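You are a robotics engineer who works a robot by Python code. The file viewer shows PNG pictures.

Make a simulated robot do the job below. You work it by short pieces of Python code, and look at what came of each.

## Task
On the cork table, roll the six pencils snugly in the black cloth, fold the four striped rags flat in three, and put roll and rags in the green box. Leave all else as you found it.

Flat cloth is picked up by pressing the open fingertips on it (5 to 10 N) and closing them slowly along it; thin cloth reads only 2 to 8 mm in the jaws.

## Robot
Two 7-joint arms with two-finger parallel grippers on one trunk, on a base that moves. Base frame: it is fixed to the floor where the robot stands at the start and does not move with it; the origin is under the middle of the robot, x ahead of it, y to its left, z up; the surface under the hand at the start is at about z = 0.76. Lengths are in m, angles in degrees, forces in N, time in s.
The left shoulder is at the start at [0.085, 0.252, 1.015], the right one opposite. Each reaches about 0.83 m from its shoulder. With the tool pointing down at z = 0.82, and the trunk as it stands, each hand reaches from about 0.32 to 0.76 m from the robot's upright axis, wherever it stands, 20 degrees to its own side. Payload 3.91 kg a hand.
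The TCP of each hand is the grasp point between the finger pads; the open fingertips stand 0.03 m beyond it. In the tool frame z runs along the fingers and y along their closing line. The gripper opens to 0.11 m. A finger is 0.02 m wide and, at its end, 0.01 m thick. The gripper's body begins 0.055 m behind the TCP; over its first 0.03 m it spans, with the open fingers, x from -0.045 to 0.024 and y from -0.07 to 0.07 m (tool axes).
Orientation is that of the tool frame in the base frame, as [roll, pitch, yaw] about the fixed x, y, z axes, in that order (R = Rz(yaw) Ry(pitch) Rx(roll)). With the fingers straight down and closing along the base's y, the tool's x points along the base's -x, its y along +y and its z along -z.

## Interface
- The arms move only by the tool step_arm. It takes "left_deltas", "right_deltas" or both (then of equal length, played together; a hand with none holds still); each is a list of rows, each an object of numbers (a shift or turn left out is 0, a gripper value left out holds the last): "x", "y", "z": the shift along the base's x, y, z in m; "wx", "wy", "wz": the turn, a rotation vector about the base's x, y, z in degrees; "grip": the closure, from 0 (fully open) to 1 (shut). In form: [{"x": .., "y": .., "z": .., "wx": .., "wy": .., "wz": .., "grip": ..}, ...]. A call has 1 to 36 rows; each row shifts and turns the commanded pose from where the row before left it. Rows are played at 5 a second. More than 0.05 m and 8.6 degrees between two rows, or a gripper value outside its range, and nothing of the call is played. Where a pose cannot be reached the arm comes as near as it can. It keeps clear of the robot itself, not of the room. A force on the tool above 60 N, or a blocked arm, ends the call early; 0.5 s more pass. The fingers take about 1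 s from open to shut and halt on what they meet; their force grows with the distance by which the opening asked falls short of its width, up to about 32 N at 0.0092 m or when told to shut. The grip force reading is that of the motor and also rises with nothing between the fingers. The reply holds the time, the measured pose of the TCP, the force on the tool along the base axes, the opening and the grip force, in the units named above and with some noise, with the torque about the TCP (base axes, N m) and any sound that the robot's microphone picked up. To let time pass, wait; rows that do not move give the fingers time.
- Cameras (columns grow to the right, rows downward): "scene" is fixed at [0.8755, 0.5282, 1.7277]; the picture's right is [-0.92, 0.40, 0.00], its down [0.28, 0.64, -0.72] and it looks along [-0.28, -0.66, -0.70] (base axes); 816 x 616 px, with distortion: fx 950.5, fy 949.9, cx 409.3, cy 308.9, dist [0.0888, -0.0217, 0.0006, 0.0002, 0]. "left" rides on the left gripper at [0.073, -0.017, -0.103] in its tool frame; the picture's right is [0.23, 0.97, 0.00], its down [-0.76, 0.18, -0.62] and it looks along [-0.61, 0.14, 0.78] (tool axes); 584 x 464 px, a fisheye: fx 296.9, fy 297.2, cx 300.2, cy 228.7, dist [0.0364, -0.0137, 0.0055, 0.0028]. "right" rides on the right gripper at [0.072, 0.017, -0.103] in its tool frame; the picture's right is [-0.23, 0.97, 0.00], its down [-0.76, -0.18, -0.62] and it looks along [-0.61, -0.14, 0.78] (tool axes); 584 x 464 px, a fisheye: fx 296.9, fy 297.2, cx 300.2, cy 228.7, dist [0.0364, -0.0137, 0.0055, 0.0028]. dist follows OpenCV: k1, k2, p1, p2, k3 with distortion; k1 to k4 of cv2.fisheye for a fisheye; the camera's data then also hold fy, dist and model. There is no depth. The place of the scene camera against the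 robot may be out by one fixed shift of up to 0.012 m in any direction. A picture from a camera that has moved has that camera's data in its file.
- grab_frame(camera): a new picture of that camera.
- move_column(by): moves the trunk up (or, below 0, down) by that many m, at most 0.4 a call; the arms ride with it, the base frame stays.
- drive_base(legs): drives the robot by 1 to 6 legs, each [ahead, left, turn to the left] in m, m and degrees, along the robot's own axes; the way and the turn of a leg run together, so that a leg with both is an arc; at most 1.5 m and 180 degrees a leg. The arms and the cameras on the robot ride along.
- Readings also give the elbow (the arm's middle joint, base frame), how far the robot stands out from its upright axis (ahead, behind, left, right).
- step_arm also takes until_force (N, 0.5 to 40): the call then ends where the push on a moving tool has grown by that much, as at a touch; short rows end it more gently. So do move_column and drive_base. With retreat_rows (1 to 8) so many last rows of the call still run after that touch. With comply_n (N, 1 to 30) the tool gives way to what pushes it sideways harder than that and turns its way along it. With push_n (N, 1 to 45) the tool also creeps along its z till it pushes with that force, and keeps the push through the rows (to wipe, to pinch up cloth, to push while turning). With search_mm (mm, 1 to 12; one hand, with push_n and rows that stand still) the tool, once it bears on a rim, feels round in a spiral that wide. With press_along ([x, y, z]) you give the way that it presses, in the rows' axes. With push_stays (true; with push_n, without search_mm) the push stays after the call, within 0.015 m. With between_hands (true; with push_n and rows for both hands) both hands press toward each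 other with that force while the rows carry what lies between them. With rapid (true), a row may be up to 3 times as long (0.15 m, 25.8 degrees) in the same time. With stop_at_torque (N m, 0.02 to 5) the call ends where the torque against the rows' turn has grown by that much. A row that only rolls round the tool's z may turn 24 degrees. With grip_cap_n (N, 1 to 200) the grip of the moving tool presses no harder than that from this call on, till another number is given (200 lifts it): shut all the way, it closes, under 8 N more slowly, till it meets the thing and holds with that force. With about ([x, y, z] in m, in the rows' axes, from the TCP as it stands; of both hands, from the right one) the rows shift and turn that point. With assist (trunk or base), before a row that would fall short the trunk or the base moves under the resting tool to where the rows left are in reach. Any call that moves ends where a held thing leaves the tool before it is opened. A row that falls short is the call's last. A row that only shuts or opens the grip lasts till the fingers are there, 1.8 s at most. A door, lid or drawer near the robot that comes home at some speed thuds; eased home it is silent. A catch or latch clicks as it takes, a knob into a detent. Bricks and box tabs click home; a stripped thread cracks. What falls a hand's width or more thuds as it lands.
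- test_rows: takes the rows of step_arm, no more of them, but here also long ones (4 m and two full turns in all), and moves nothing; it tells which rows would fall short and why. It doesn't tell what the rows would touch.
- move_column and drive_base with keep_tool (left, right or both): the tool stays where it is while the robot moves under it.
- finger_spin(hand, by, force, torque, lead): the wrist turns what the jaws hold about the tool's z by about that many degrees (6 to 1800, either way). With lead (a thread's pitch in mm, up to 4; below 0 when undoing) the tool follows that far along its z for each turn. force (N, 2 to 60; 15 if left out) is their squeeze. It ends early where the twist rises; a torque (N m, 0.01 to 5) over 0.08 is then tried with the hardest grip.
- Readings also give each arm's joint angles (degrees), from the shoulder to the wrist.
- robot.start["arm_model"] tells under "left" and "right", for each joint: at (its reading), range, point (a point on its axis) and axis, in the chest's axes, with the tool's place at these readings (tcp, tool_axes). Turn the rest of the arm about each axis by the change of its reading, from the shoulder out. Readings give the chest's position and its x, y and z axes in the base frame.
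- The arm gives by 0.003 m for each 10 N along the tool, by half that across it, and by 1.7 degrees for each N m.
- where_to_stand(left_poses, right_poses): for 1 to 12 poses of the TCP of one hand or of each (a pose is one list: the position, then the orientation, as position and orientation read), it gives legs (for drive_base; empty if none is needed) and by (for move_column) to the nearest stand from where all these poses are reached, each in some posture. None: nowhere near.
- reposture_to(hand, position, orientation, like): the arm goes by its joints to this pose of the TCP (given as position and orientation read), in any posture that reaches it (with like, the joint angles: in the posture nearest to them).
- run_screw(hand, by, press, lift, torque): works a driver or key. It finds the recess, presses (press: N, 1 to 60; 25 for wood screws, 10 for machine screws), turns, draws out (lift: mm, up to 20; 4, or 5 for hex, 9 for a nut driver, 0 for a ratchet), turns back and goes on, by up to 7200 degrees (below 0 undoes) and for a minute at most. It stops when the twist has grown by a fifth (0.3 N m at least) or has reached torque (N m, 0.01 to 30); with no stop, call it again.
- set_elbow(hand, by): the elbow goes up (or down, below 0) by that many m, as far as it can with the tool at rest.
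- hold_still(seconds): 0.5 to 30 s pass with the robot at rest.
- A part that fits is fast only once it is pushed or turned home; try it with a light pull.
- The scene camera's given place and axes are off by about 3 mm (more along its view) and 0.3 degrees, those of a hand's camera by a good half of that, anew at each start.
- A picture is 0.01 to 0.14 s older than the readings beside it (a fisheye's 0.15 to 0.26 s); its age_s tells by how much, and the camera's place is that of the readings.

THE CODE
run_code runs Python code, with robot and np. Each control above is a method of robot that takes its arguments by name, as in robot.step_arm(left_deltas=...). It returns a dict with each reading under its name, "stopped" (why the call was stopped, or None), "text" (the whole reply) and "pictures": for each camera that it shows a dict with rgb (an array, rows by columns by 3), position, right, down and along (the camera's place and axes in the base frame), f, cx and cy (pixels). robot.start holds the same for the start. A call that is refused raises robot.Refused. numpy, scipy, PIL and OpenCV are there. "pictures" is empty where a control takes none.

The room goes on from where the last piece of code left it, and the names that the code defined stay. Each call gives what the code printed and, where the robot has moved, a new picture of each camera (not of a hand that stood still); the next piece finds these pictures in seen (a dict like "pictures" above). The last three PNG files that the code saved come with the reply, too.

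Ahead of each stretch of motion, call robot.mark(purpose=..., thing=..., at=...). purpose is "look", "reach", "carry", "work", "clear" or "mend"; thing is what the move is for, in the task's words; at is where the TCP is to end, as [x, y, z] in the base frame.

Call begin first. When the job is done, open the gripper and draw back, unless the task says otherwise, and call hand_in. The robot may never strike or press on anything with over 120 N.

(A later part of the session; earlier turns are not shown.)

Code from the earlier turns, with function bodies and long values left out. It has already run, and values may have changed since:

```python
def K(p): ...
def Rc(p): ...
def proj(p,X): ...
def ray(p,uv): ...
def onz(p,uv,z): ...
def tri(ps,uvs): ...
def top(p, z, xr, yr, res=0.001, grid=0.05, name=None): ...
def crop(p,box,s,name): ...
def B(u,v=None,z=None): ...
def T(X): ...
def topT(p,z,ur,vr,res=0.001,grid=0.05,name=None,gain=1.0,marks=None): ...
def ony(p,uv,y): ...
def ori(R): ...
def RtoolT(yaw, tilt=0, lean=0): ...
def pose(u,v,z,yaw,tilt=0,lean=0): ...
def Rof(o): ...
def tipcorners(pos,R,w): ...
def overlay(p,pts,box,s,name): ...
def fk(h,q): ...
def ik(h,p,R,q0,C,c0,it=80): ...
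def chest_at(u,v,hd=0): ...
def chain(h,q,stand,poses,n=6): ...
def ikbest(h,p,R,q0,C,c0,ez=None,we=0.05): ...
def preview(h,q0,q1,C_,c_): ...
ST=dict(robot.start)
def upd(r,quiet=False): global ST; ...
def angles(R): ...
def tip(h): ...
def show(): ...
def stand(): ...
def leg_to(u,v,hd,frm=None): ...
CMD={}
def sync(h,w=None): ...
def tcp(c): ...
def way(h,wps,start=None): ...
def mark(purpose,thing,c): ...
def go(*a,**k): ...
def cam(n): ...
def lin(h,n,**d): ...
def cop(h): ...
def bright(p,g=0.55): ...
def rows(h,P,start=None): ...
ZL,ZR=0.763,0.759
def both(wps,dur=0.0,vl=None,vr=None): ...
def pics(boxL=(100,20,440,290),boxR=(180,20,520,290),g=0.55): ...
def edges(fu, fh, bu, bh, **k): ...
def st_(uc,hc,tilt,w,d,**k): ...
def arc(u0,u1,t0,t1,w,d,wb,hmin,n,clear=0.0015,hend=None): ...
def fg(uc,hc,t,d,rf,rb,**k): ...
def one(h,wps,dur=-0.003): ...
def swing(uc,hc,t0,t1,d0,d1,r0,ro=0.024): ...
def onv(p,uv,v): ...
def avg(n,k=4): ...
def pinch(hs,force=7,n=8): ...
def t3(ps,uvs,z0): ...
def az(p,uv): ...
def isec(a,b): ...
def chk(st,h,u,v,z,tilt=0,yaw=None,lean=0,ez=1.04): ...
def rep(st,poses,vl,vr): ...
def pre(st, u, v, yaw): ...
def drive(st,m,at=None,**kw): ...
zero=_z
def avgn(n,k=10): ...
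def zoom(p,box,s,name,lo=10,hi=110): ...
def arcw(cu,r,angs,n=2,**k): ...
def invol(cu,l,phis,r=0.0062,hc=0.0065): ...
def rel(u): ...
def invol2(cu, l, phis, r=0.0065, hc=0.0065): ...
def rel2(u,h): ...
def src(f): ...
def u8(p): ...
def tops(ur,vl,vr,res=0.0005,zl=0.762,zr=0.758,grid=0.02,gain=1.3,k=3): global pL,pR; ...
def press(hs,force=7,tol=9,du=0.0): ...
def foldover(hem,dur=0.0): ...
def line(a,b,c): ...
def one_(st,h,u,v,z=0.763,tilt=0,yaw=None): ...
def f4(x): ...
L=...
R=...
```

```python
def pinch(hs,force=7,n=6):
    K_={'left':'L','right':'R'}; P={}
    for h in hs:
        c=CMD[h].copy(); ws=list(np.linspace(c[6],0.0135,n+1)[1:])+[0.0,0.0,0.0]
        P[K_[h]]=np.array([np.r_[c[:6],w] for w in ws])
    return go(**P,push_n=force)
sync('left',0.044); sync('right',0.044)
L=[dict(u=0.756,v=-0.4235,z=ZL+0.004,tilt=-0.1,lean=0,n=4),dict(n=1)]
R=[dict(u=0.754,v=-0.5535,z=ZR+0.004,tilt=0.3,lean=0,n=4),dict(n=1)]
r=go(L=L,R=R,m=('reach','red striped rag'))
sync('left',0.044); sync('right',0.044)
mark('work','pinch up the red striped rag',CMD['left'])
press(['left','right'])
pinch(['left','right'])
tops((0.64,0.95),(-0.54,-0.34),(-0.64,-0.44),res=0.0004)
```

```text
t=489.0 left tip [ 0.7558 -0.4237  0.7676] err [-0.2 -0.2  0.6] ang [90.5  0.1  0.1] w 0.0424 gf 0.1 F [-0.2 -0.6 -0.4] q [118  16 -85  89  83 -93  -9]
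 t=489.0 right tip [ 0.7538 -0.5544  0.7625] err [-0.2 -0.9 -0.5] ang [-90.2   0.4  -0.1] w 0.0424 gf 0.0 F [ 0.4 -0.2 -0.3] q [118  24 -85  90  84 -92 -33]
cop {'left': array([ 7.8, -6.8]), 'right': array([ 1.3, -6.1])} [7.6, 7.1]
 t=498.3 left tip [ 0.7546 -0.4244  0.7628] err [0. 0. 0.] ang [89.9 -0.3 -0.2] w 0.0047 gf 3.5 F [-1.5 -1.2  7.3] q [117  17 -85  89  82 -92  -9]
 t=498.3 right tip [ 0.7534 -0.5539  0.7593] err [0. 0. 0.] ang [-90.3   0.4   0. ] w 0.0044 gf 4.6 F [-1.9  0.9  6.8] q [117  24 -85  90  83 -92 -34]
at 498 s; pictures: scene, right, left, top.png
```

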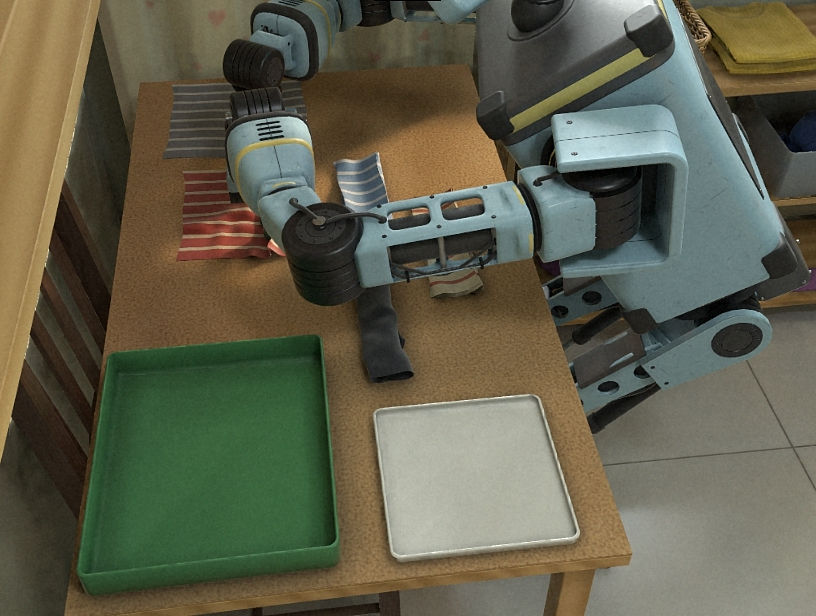

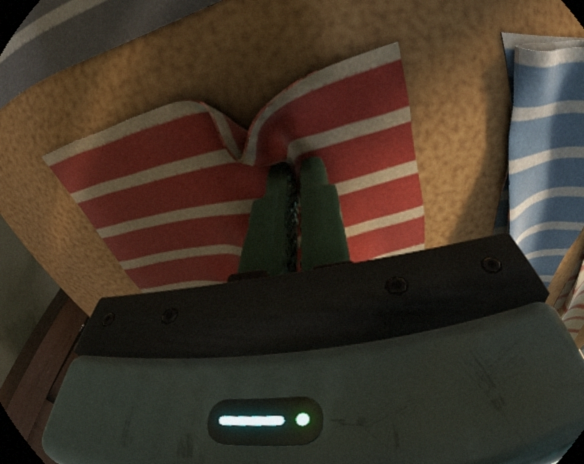

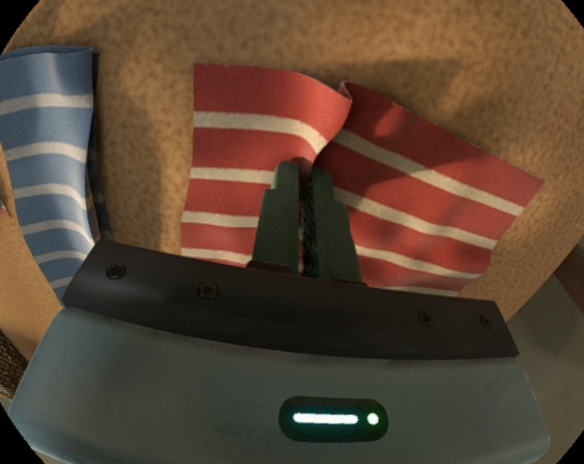

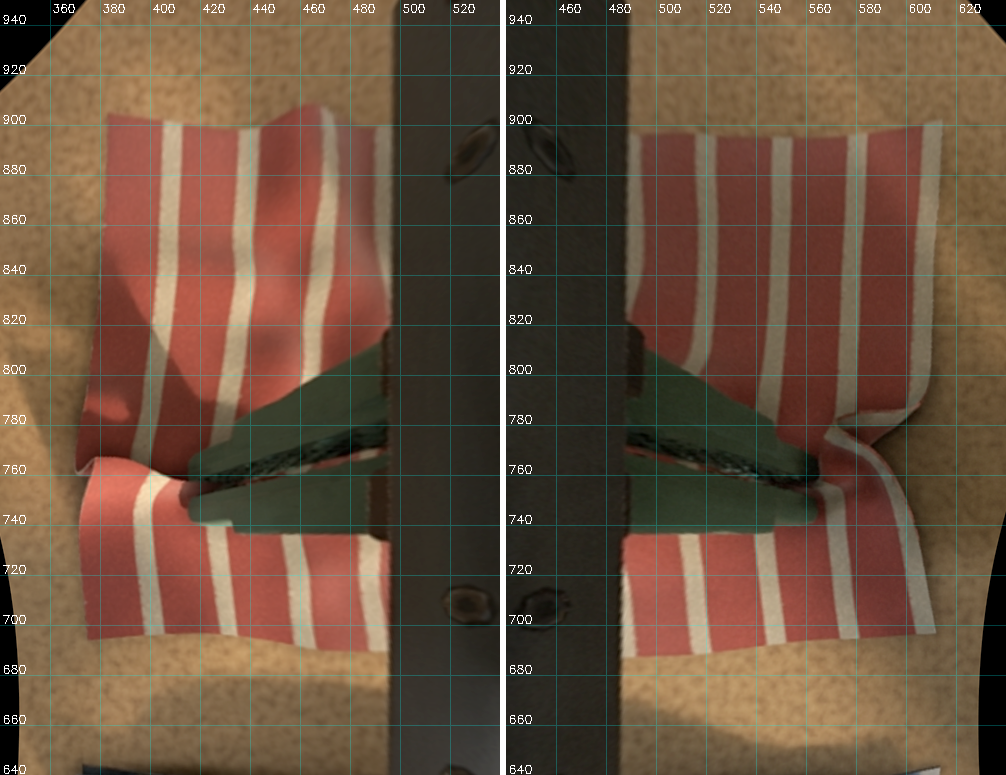

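```python
print([l for l in ST['text'].split('\n') if not l.startswith(('left_','right_'))])
mark('work','pinch up the red striped rag',CMD['left'])
rw=[dict(z=0.0005,grip=1.0),dict(grip=1.0)]
r=robot.step_arm(left_deltas=rw,right_deltas=rw,grip_cap_n=30); upd(r,quiet=True); show()
print([l for l in r['text'].split('\n') if not l.startswith(('left_','right_'))])
pics()
```

```text
['t: 498.3', "left joints allow a turn about the tool's z of: [160.0, -190.0]", "right joints allow a turn about the tool's z of: [210.0, -130.0]", 'trunk travel left (down, up): [-0.274, 0.241]', 'robot x, y, heading: [0.1141, -0.4209, -24.7]', 'stands out: [0.61, 0.32, 0.38, 0.43]', 'chest position: [0.1741, -0.4494, 1.0251]', 'chest axes: [[0.7436, -0.3454, -0.5725], [0.4213, 0.9069, 0.0], [0.5192, -0.2412, 0.8199]]']
 t=498.8 left tip [ 0.7545 -0.4243  0.7628] ang [89.9 -0.2 -0.2] w 0.0047 gf 3.2 F [-1.3 -1.3  5.3] q [117  17 -85  89  82 -92  -9] el [ 0.68 -0.12  0.97]
 t=498.8 right tip [ 0.7533 -0.5539  0.7593] ang [-90.3   0.5   0. ] w 0.0044 gf 4.3 F [-1.9  0.7  7.1] q [117  24 -85  90  83 -92 -34] el [ 0.56 -0.79  0.97]
['t: 498.8', "left joints allow a turn about the tool's z of: [160.0, -190.0]", "right joints allow a turn about the tool's z of: [210.0, -130.0]", 'trunk travel left (down, up): [-0.274, 0.241]', 'robot x, y, heading: [0.1141, -0.4209, -24.7]', 'stands out: [0.61, 0.32, 0.38, 0.43]', 'chest position: [0.1742, -0.4495, 1.0251]', 'chest axes: [[0.7435, -0.3454, -0.5726], [0.4213, 0.9069, 0.0], [0.5193, -0.2413, 0.8198]]']
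at 499 s; pictures: scene, hands.png
```

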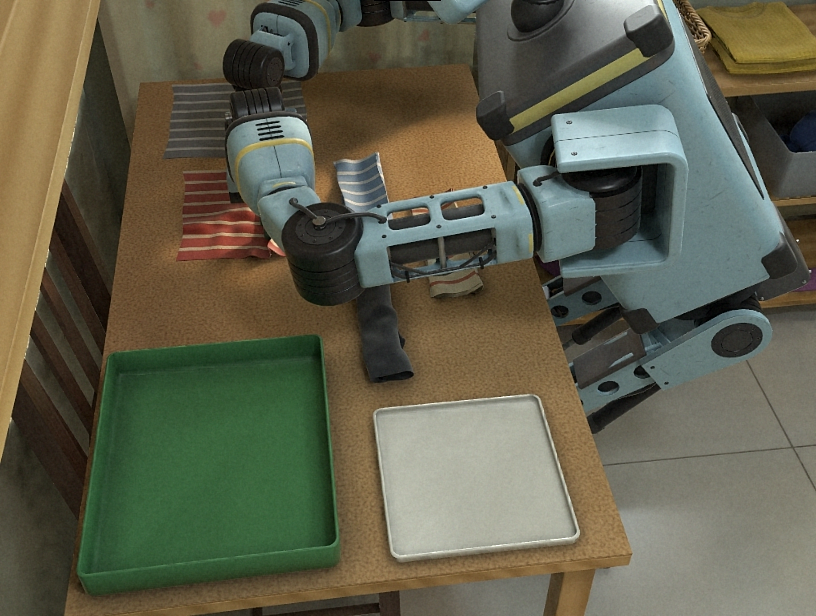

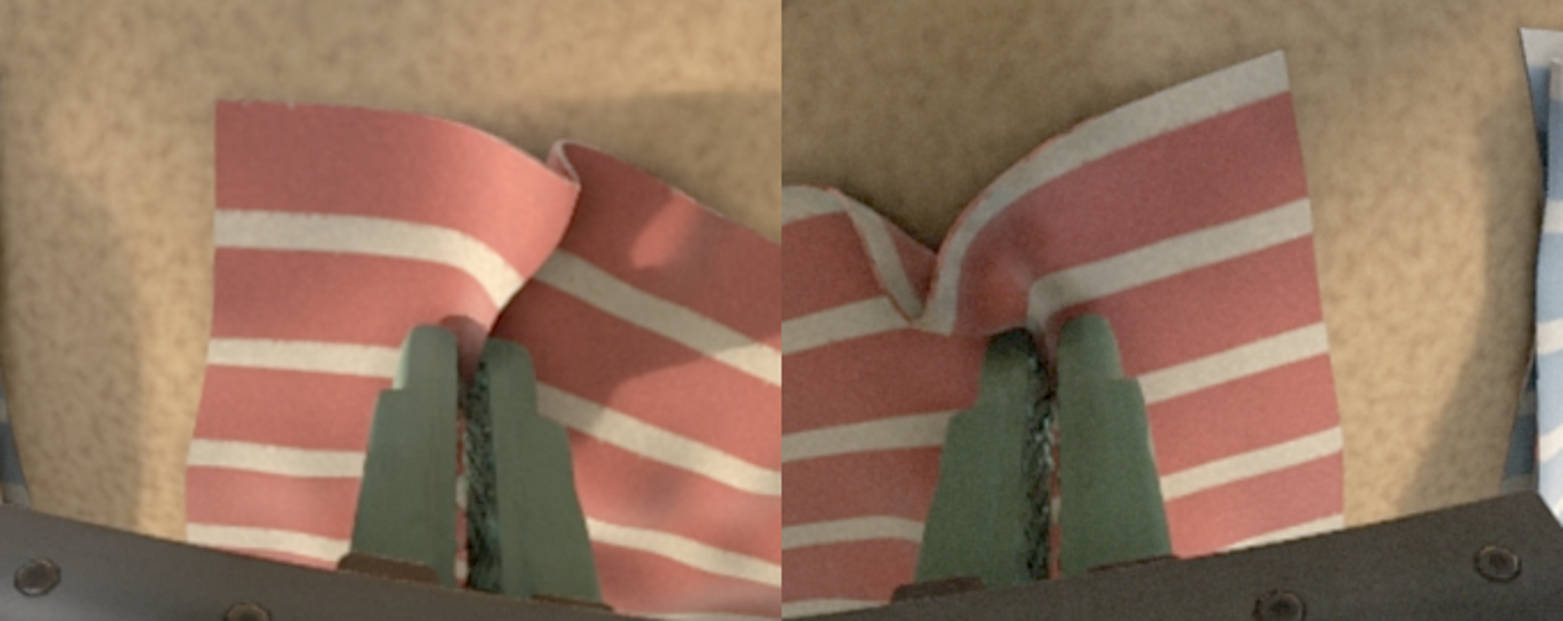

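```python
sync('left',0.0); sync('right',0.0)
L=[dict(du=0.006,dz=0.034,n=4),dict(n=1)]
R=[dict(du=0.006,dz=0.034,n=4),dict(n=1)]
r=go(L=L,R=R,m=('work','fold the red striped rag in three'))
pics()
```

```text
t=500.1 left tip [ 0.7618 -0.4241  0.7941] err [ 1.3  0.2 -2.7] ang [90.3 -0.2  0. ] w 0.0021 gf 31.9 F [-0.2 -0.6 -0.3] q [120  16 -83  88  84 -95 -10]
 t=500.1 right tip [ 0.7599 -0.5543  0.7887] err [ 0.6 -0.4 -4.6] ang [-90.4   0.6  -0.1] w 0.0021 gf 32.6 F [ 0.1 -0.1 -0.6] q [120  23 -83  88  86 -95 -34]
at 500 s; pictures: scene, right, left, hands.png
```

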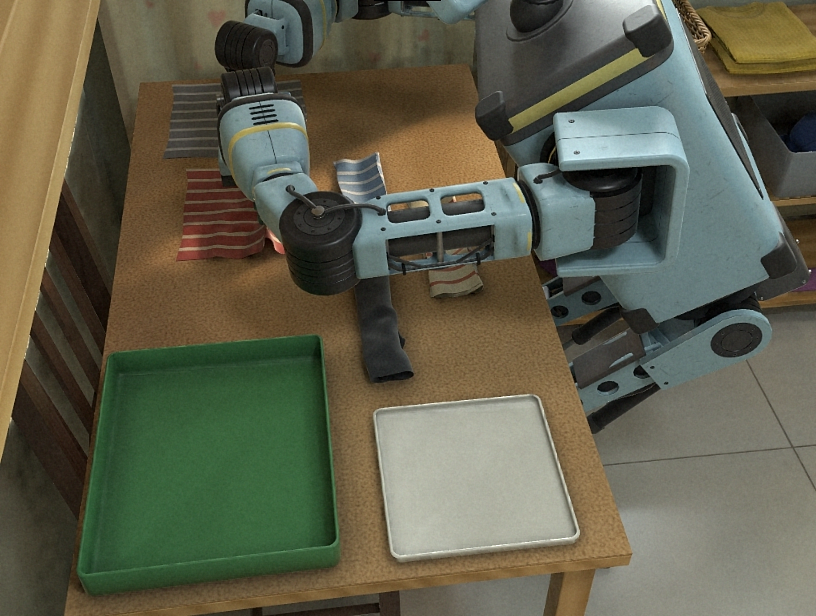

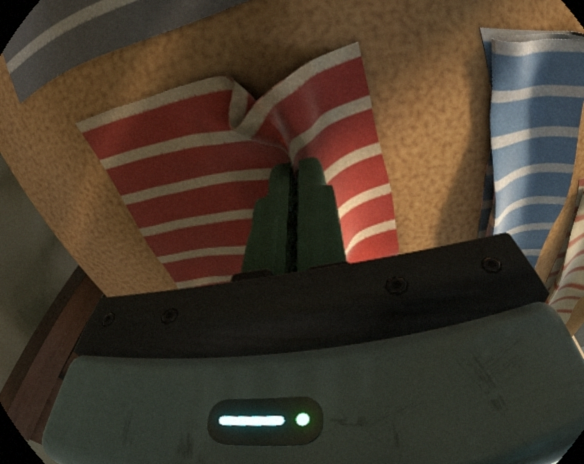

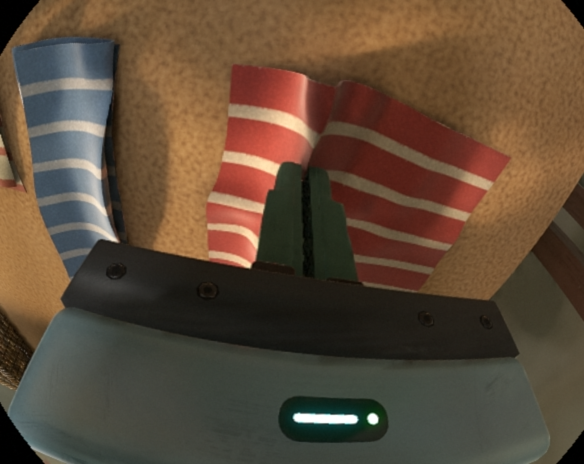

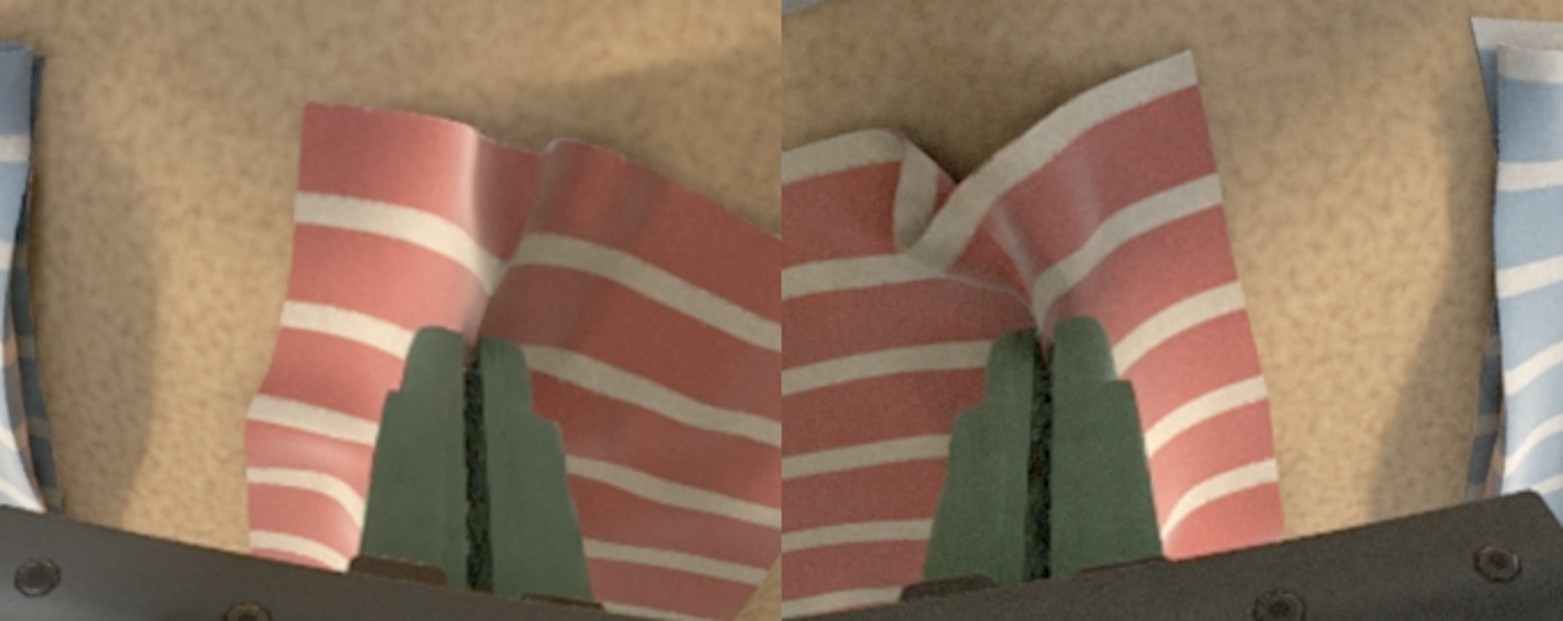

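```python
sync('left',0.0); sync('right',0.0)
L=[dict(u=0.775,dv=0.012,z=ZL+0.105,n=4),dict(u=0.778,dv=0.05,z=ZL+0.158,n=4),dict(u=0.774,v=-0.2525,z=ZL+0.156,tilt=-0.1,yaw=90,lean=0,n=6),dict(n=2)]
R=[dict(u=0.773,dv=0.012,z=ZR+0.105,n=4),dict(u=0.776,dv=0.05,z=ZR+0.158,n=4),dict(u=0.772,v=-0.3825,z=ZR+0.156,tilt=0.4,yaw=-90,lean=0,n=6),dict(n=2)]
go(L=L,R=R,test=True)
r=go(L=L,R=R,m=('work','fold the red striped rag in three'))
pS=u8(avgn('scene',4)); crop(pS,(160,150,400,350),4,'c.png')
```

```text
every row is in reach
 t=503.6 left tip [ 0.7739 -0.2517  0.9185] err [-0.1  0.8 -0.5] ang [89.8  0.1 -0.1] w 0.0021 gf 31.7 F [-0.1 -0.7 -0.4] q [ 135   42  -82  100  100 -103  -21]
 t=503.6 right tip [ 0.7722 -0.3823  0.916 ] err [0.2 0.2 1. ] ang [-90.    0.4   0.2] w 0.0021 gf 31.9 F [ 0.3 -0.1 -0.5] q [ 135   -5  -82   62   96 -101  -30]
at 504 s; pictures: scene, right, left, c.png
```

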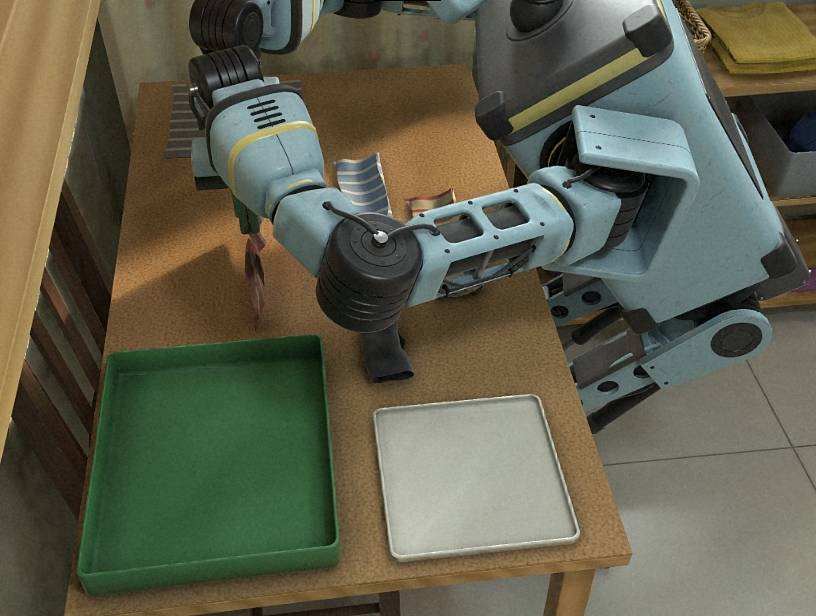

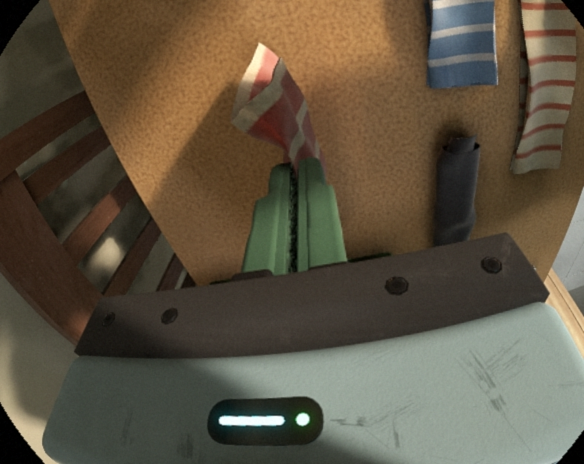

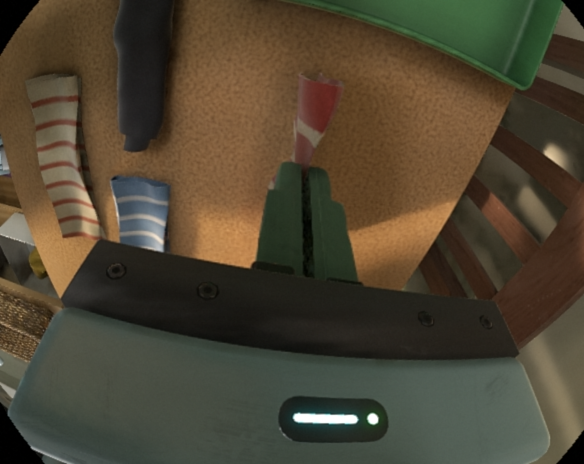

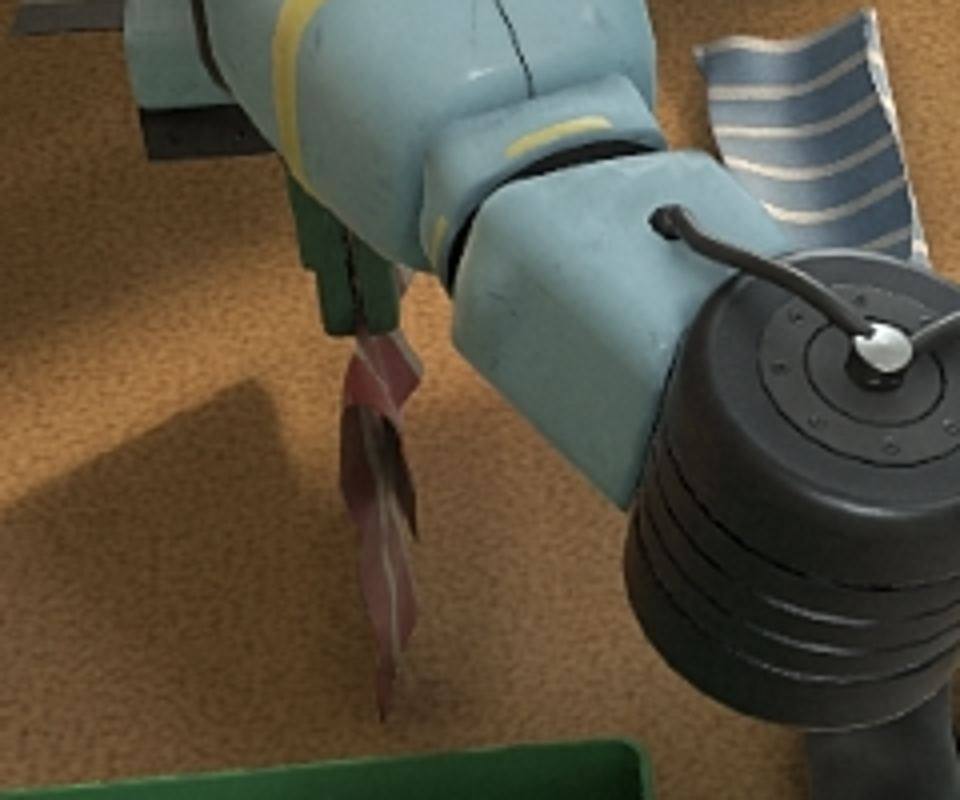

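```python
sync('left',0.0); sync('right',0.0)
W=both([dict(u=0.764,h=0.138,n=2),dict(u=0.736,h=0.112,n=3),dict(u=0.702,h=0.080,n=3),dict(u=0.690,h=0.067,n=3),dict(n=1)],dur=-0.002)
r=go(**W,m=('work','fold the red striped rag in three'))
tops((0.62,0.84),(-0.35,-0.17),(-0.47,-0.29),res=0.0004)
```

```text
t=506.1 left tip [ 0.6899 -0.2518  0.8299] err [-0.1 -0.1 -0.1] ang [89.8  0.2 -0.1] w 0.0021 gf 31.8 F [-0.4 -0.9 -0.4] q [127  48 -85 122  95 -94  -7]
 t=506.1 right tip [ 0.6884 -0.3822  0.8253] err [ 0.4  0.1 -0.7] ang [-89.9   0.5   0.2] w 0.0021 gf 32.3 F [ 0.4 -0.2 -0.3] q [127   3 -87  90  92 -93 -12]
at 506 s; pictures: scene, right, left, top.png
```

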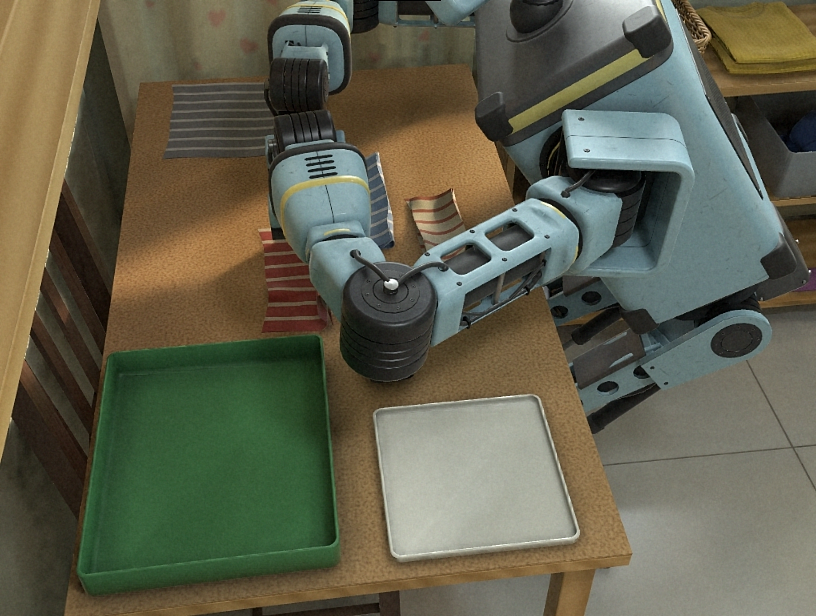

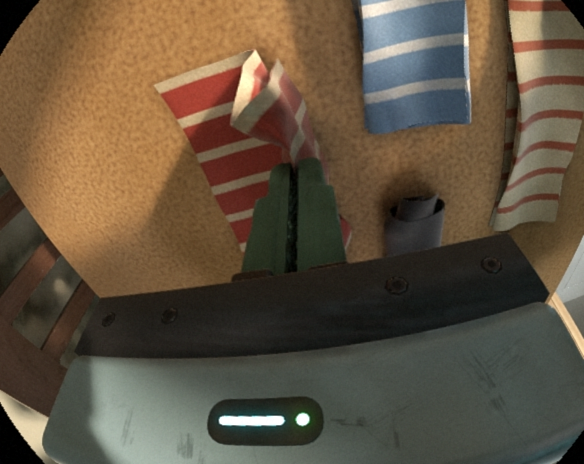

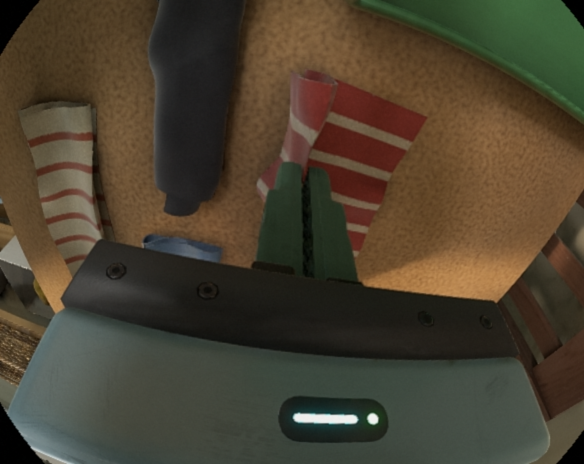

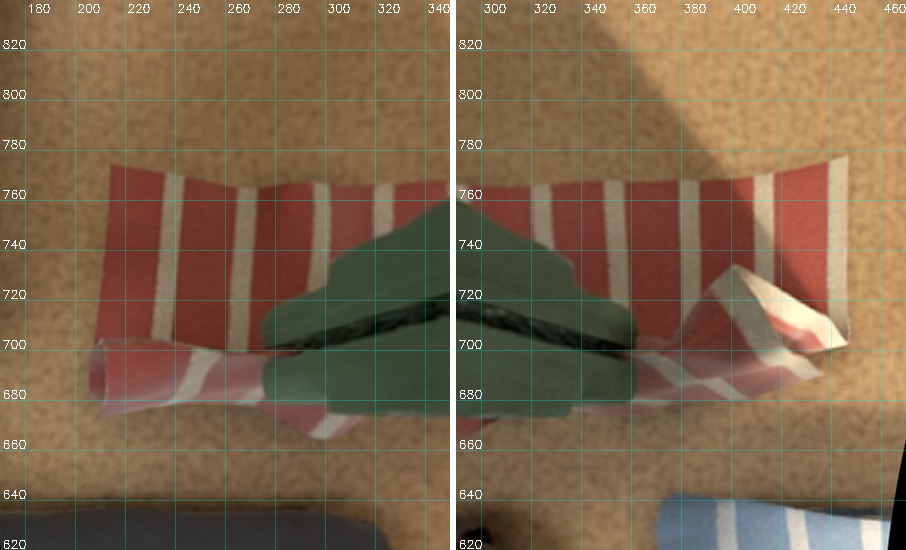

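```python
W=foldover(0.769,dur=0.0)
go(**W,test=True)
r=go(**W,m=('work','fold the red striped rag in three'))
tops((0.64,0.82),(-0.35,-0.17),(-0.47,-0.29),res=0.0004,zl=0.766,zr=0.762)
```

```text
every row is in reach
 t=508.5 left tip [ 0.7501 -0.2522  0.7768] err [ 0.1 -0.5 -0.2] ang [89.9 18.2  0. ] w 0.0021 gf 32.5 F [-0.  -0.6 -0.3] q [120  40 -88  93 102 -98 -27]
 t=508.5 right tip [ 0.7501 -0.3823  0.7726] err [ 0.1  0.  -0.4] ang [-89.7  18.7   0.2] w 0.0021 gf 32.4 F [0.2 0.6 1.1] q [ 120  -11  -87   48   98 -101  -40]
at 509 s; pictures: scene, right, left, top.png
```

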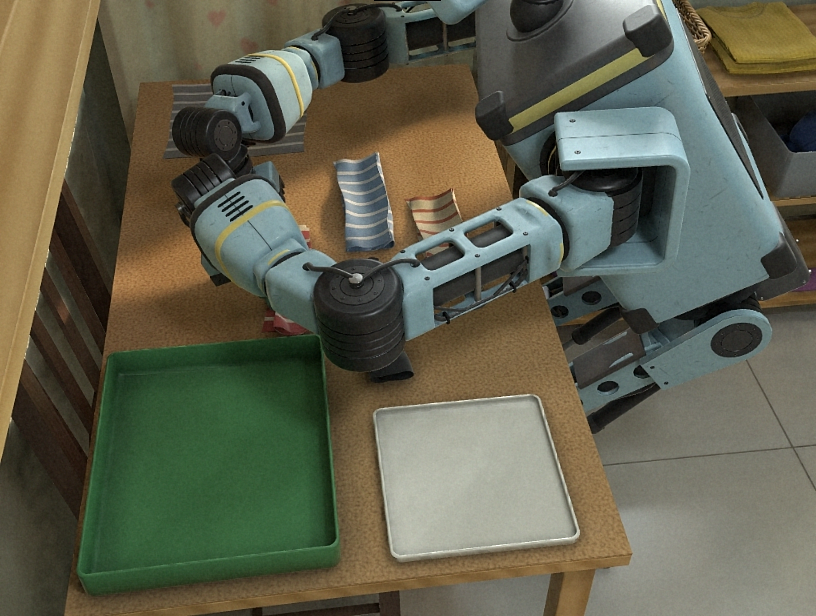

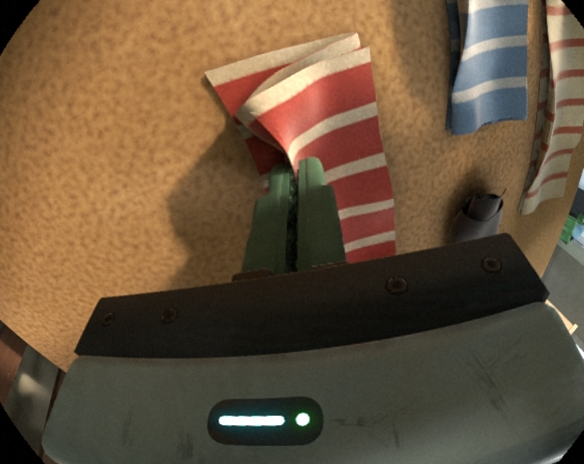

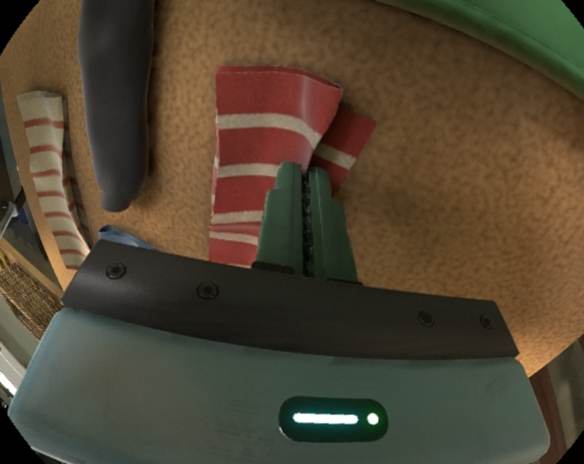

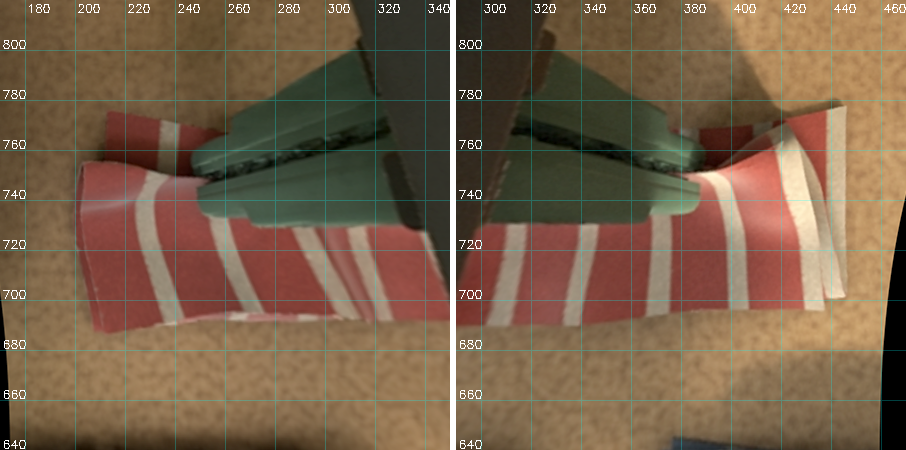

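```python
W=both([dict(n=2)]+rel2(0.750,0.014),dur=0.0)
W['L'][0]['dv']=0.0015; W['R'][0]['dv']=-0.0015
r=go(**W,m=('clear','red striped rag'))
tops((0.64,0.82),(-0.35,-0.17),(-0.47,-0.29),res=0.0004,zl=0.766,zr=0.762)
```

```text
t=511.2 left tip [ 0.7681 -0.2503  0.7877] err [ 0.1 -0.1  0.2] ang [89.9  4.3  0.2] w 0.0603 gf 0.0 F [-0.2 -0.7 -0.5] q [122  43 -88 102  92 -93 -22]
 t=511.2 right tip [ 0.7683 -0.3839  0.7827] err [ 0.3 -0.1 -0.8] ang [-89.6   4.7   0.1] w 0.0603 gf 0.1 F [ 0.4  0.3 -0.4] q [123  -5 -89  63  92 -92 -32]
at 511 s; pictures: scene, right, left, top.png
```

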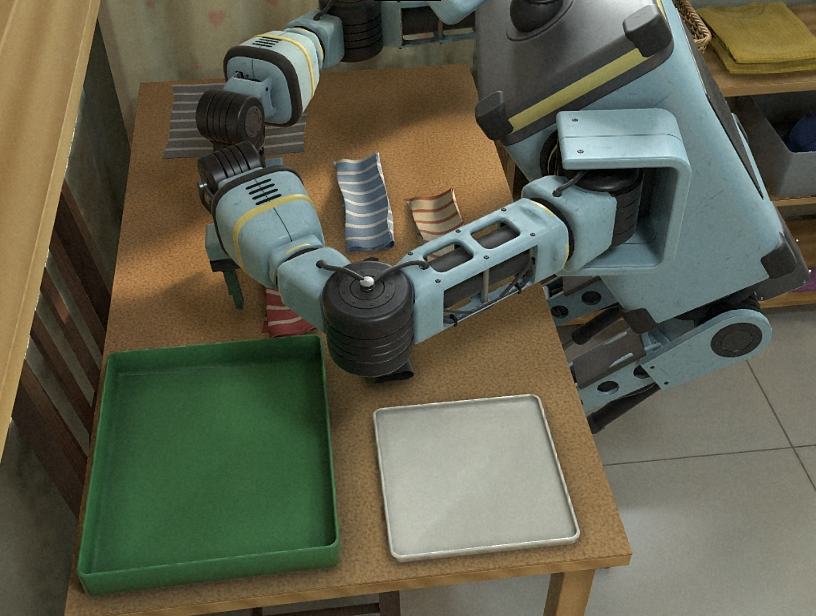

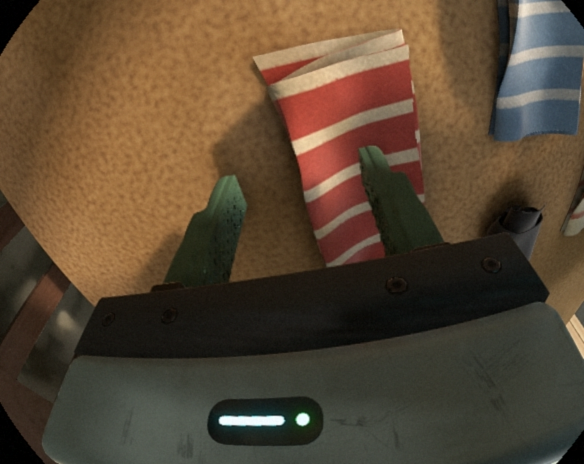

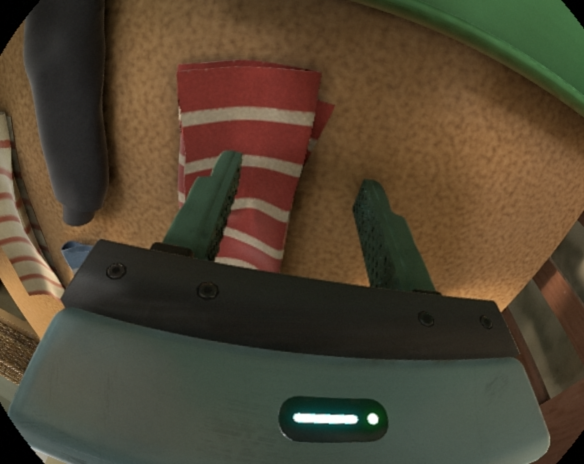

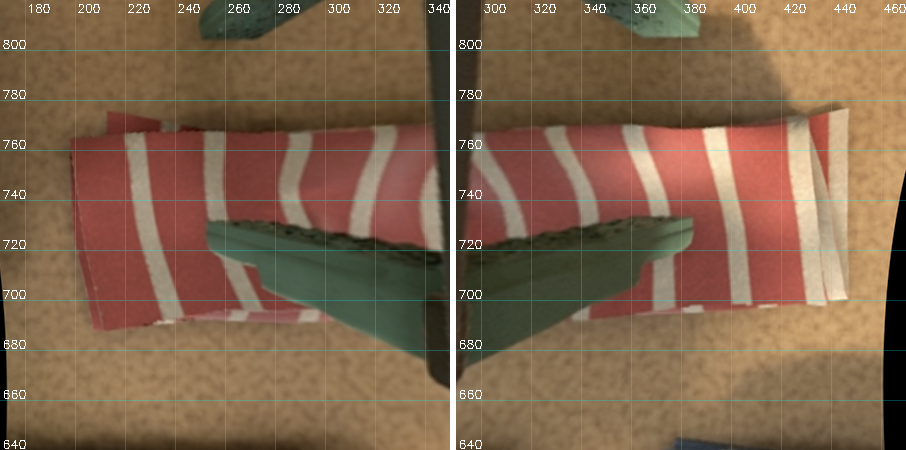

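```python
R=[dict(u=0.775,v=-0.42,z=ZR+0.050,tilt=2,w=0.075,n=3),dict(u=0.806,v=-0.655,z=ZR+0.040,tilt=0.4,yaw=-90,lean=0,w=0.10,n=8),dict(u=0.807,v=-0.674,z=ZR+0.006,n=4),dict(n=1)]
go(R=R,test=True)
r=go(R=R,m=('reach','gray striped rag'))
show()
tops((0.66,0.96),(-0.35,-0.17),(-0.86,-0.58),res=0.0005)
```

```text
every row is in reach
 t=514.6 right tip [ 0.8068 -0.6742  0.7643] err [-0.2 -0.2 -0.7] ang [-89.5   0.4  -0.2] w 0.1004 gf 0.0 F [ 0.5 -0.2 -0.2] q [122  31 -90  76  88 -88 -55]
 t=514.6 left tip [ 0.7679 -0.2503  0.7877] ang [89.9  4.3  0.2] w 0.0603 gf 0.1 F [-0.2 -1.   0. ] q [123  43 -89 102  93 -92 -22] el [0.64 0.02 1.01]
 t=514.6 right tip [ 0.8068 -0.6742  0.7643] ang [-89.5   0.4  -0.2] w 0.1004 gf 0.0 F [ 0.5 -0.2 -0.2] q [122  31 -90  76  88 -88 -55] el [ 0.54 -0.83  1.  ]
at 515 s; pictures: scene, right, top.png
```

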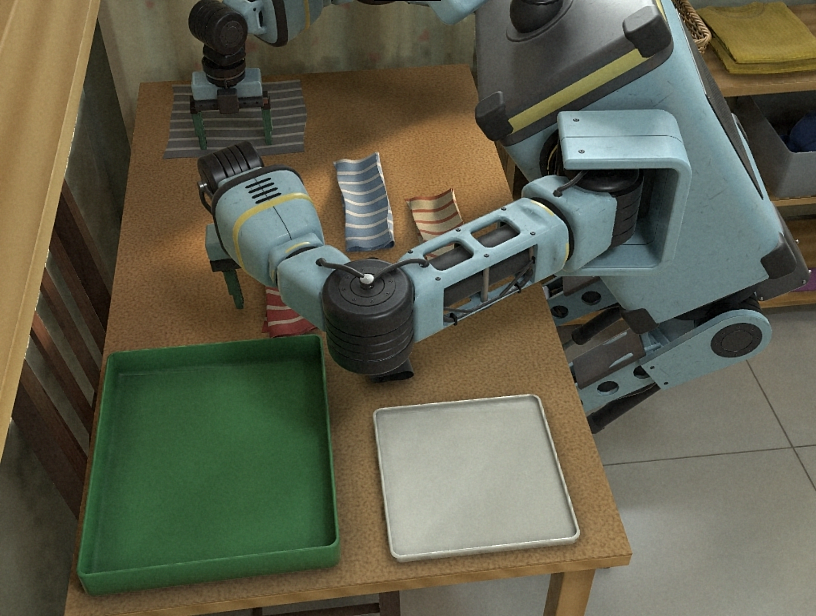

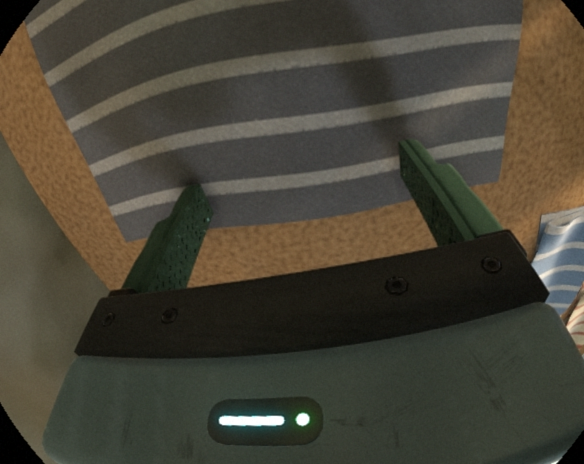

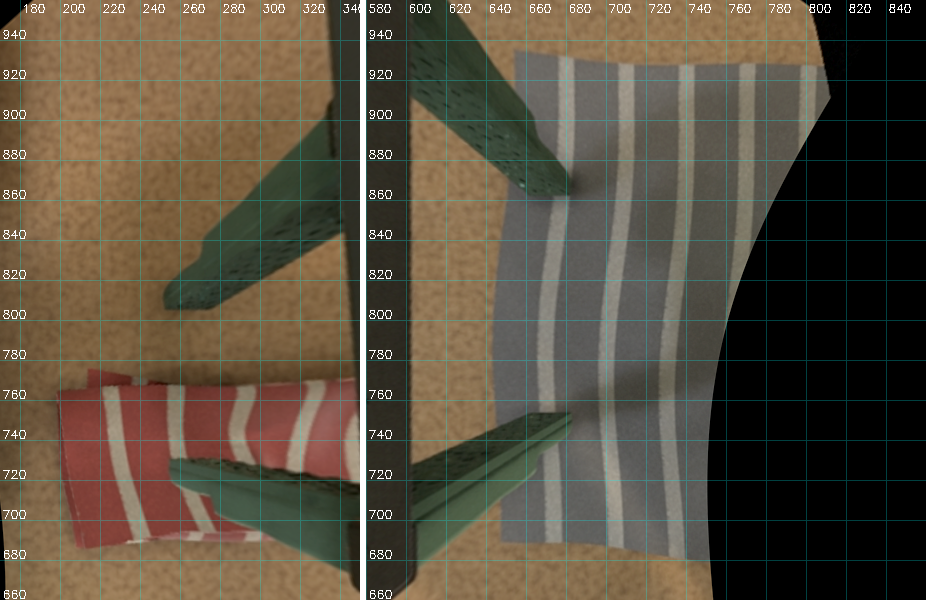

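```python
sync('right',0.10); zero(['right'])
R=[dict(dz=-0.003,n=1),dict(n=4),dict(dv=0.012,n=2),dict(dv=0.155,du=-0.008,n=11),dict(dv=0.012,n=2),dict(n=1)]
r=go(R=R,m=('work','slide the gray striped rag into reach'),push_n=5)
print(cop('right'))
tops((0.64,0.96),(-0.35,-0.17),(-0.72,-0.42),res=0.0005)
```

```text
t=519.1 right tip [ 0.7998 -0.4967  0.7598] err [0. 0. 0.] ang [-89.7  -0.   -0.4] w 0.1004 gf 0.0 F [-0.1 -2.5  4. ] q [120  11 -88  72  84 -90 -38]
[23.4  9.9]
at 519 s; pictures: scene, right, top.png
```

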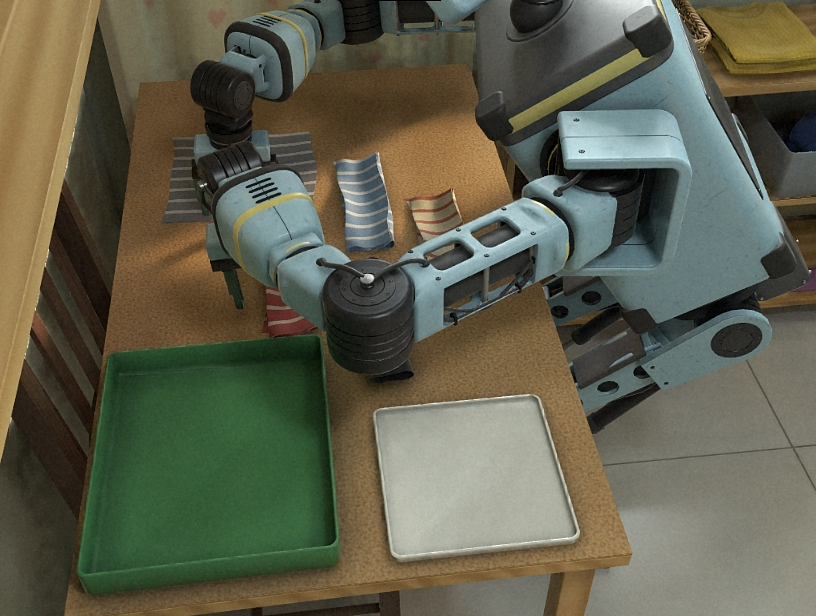

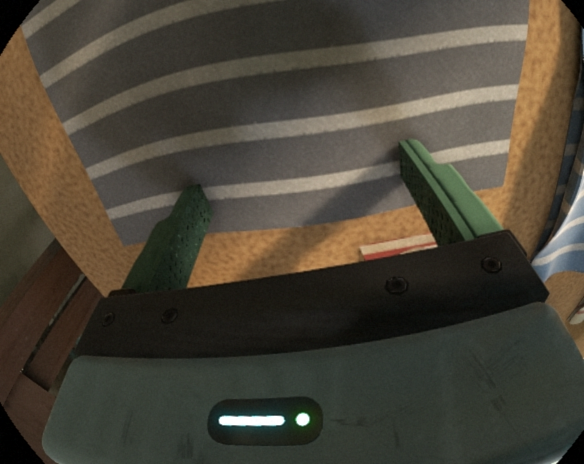

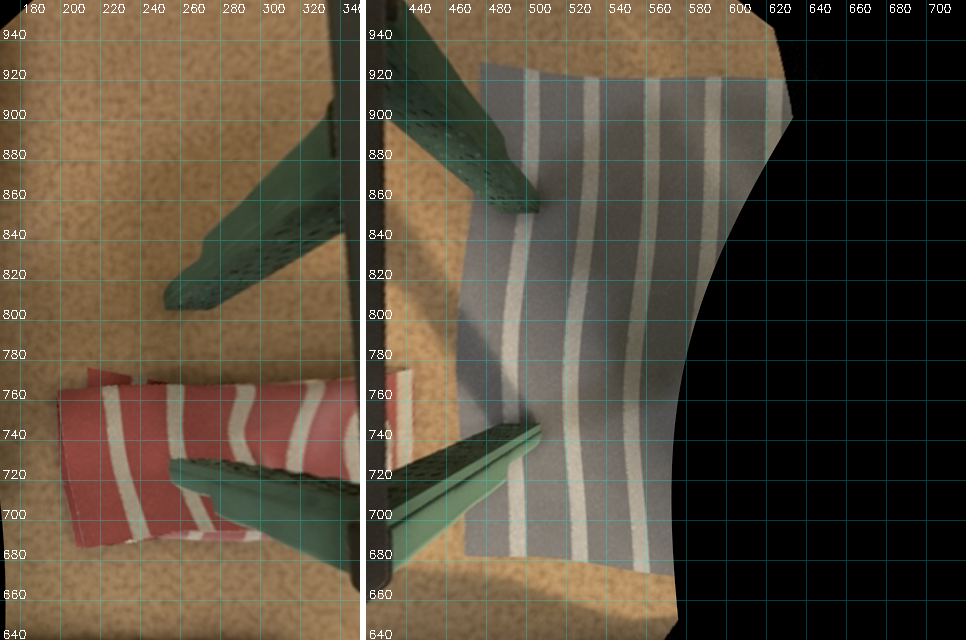

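```python
sync('right',0.10)
L=[dict(u=0.766,v=-0.275,z=ZL+0.048,tilt=2,n=3),dict(u=0.760,v=-0.508,z=ZL+0.038,yaw=90,tilt=-0.1,lean=0,w=0.044,n=8),dict(u=0.759,v=-0.520,z=ZL+0.004,n=4),dict(n=1)]
R=[dict(dz=0.028,dv=-0.005,n=3),dict(u=0.758,v=-0.645,z=ZR+0.040,yaw=-90,tilt=0.3,lean=0,w=0.044,n=8),dict(u=0.756,v=-0.6515,z=ZR+0.007,n=4),dict(n=1)]
go(L=L,R=R,test=True)
r=go(L=L,R=R,m=('reach','gray striped rag'))
sync('left',0.044); sync('right',0.044)
mark('work','pinch up the gray striped rag',CMD['left'])
press(['left','right'],force=6)
tops((0.64,0.95),(-0.62,-0.44),(-0.74,-0.56),res=0.0004)
show()
```

```text
every row is in reach
 t=522.7 left tip [ 0.7596 -0.52    0.7674] err [0.6 0.  0.4] ang [90.  -0.3  0.2] w 0.0437 gf 0.1 F [-0.  -0.7 -0.2] q [122  -1 -91  69  88 -88 -11]
 t=522.7 right tip [ 0.7557 -0.6497  0.7634] err [-0.3  1.8 -2.6] ang [-89.8   0.7   0.5] w 0.0432 gf 0.0 F [0.4 0.1 0.1] q [118  36 -85  91  85 -91 -44]
cop {'left': array([-15.5,  -4.7]), 'right': array([22.7, -0.4])} [6.4, 5.3]
cop {'left': array([14.3, -1.9]), 'right': array([-24.8,  -4.3])} [5.9, 6.9]
cop {'left': array([ 2.6, -2.2]), 'right': array([-2.9, -0.1])}
 t=526.0 left tip [ 0.7594 -0.5197  0.7627] ang [90.  -0.2 -0. ] w 0.0437 gf 0.2 F [ 0.2 -0.5  5.5] q [122  -1 -91  69  87 -88 -11] el [ 0.67 -0.23  0.99]
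 t=526.0 right tip [ 0.7558 -0.6499  0.7591] ang [-90.2   0.2   0.1] w 0.0429 gf 0.0 F [-0.2 -0.6  6.8] q [118  36 -85  91  84 -90 -44] el [ 0.52 -0.85  0.98]
at 526 s; pictures: scene, right, left, top.png
```

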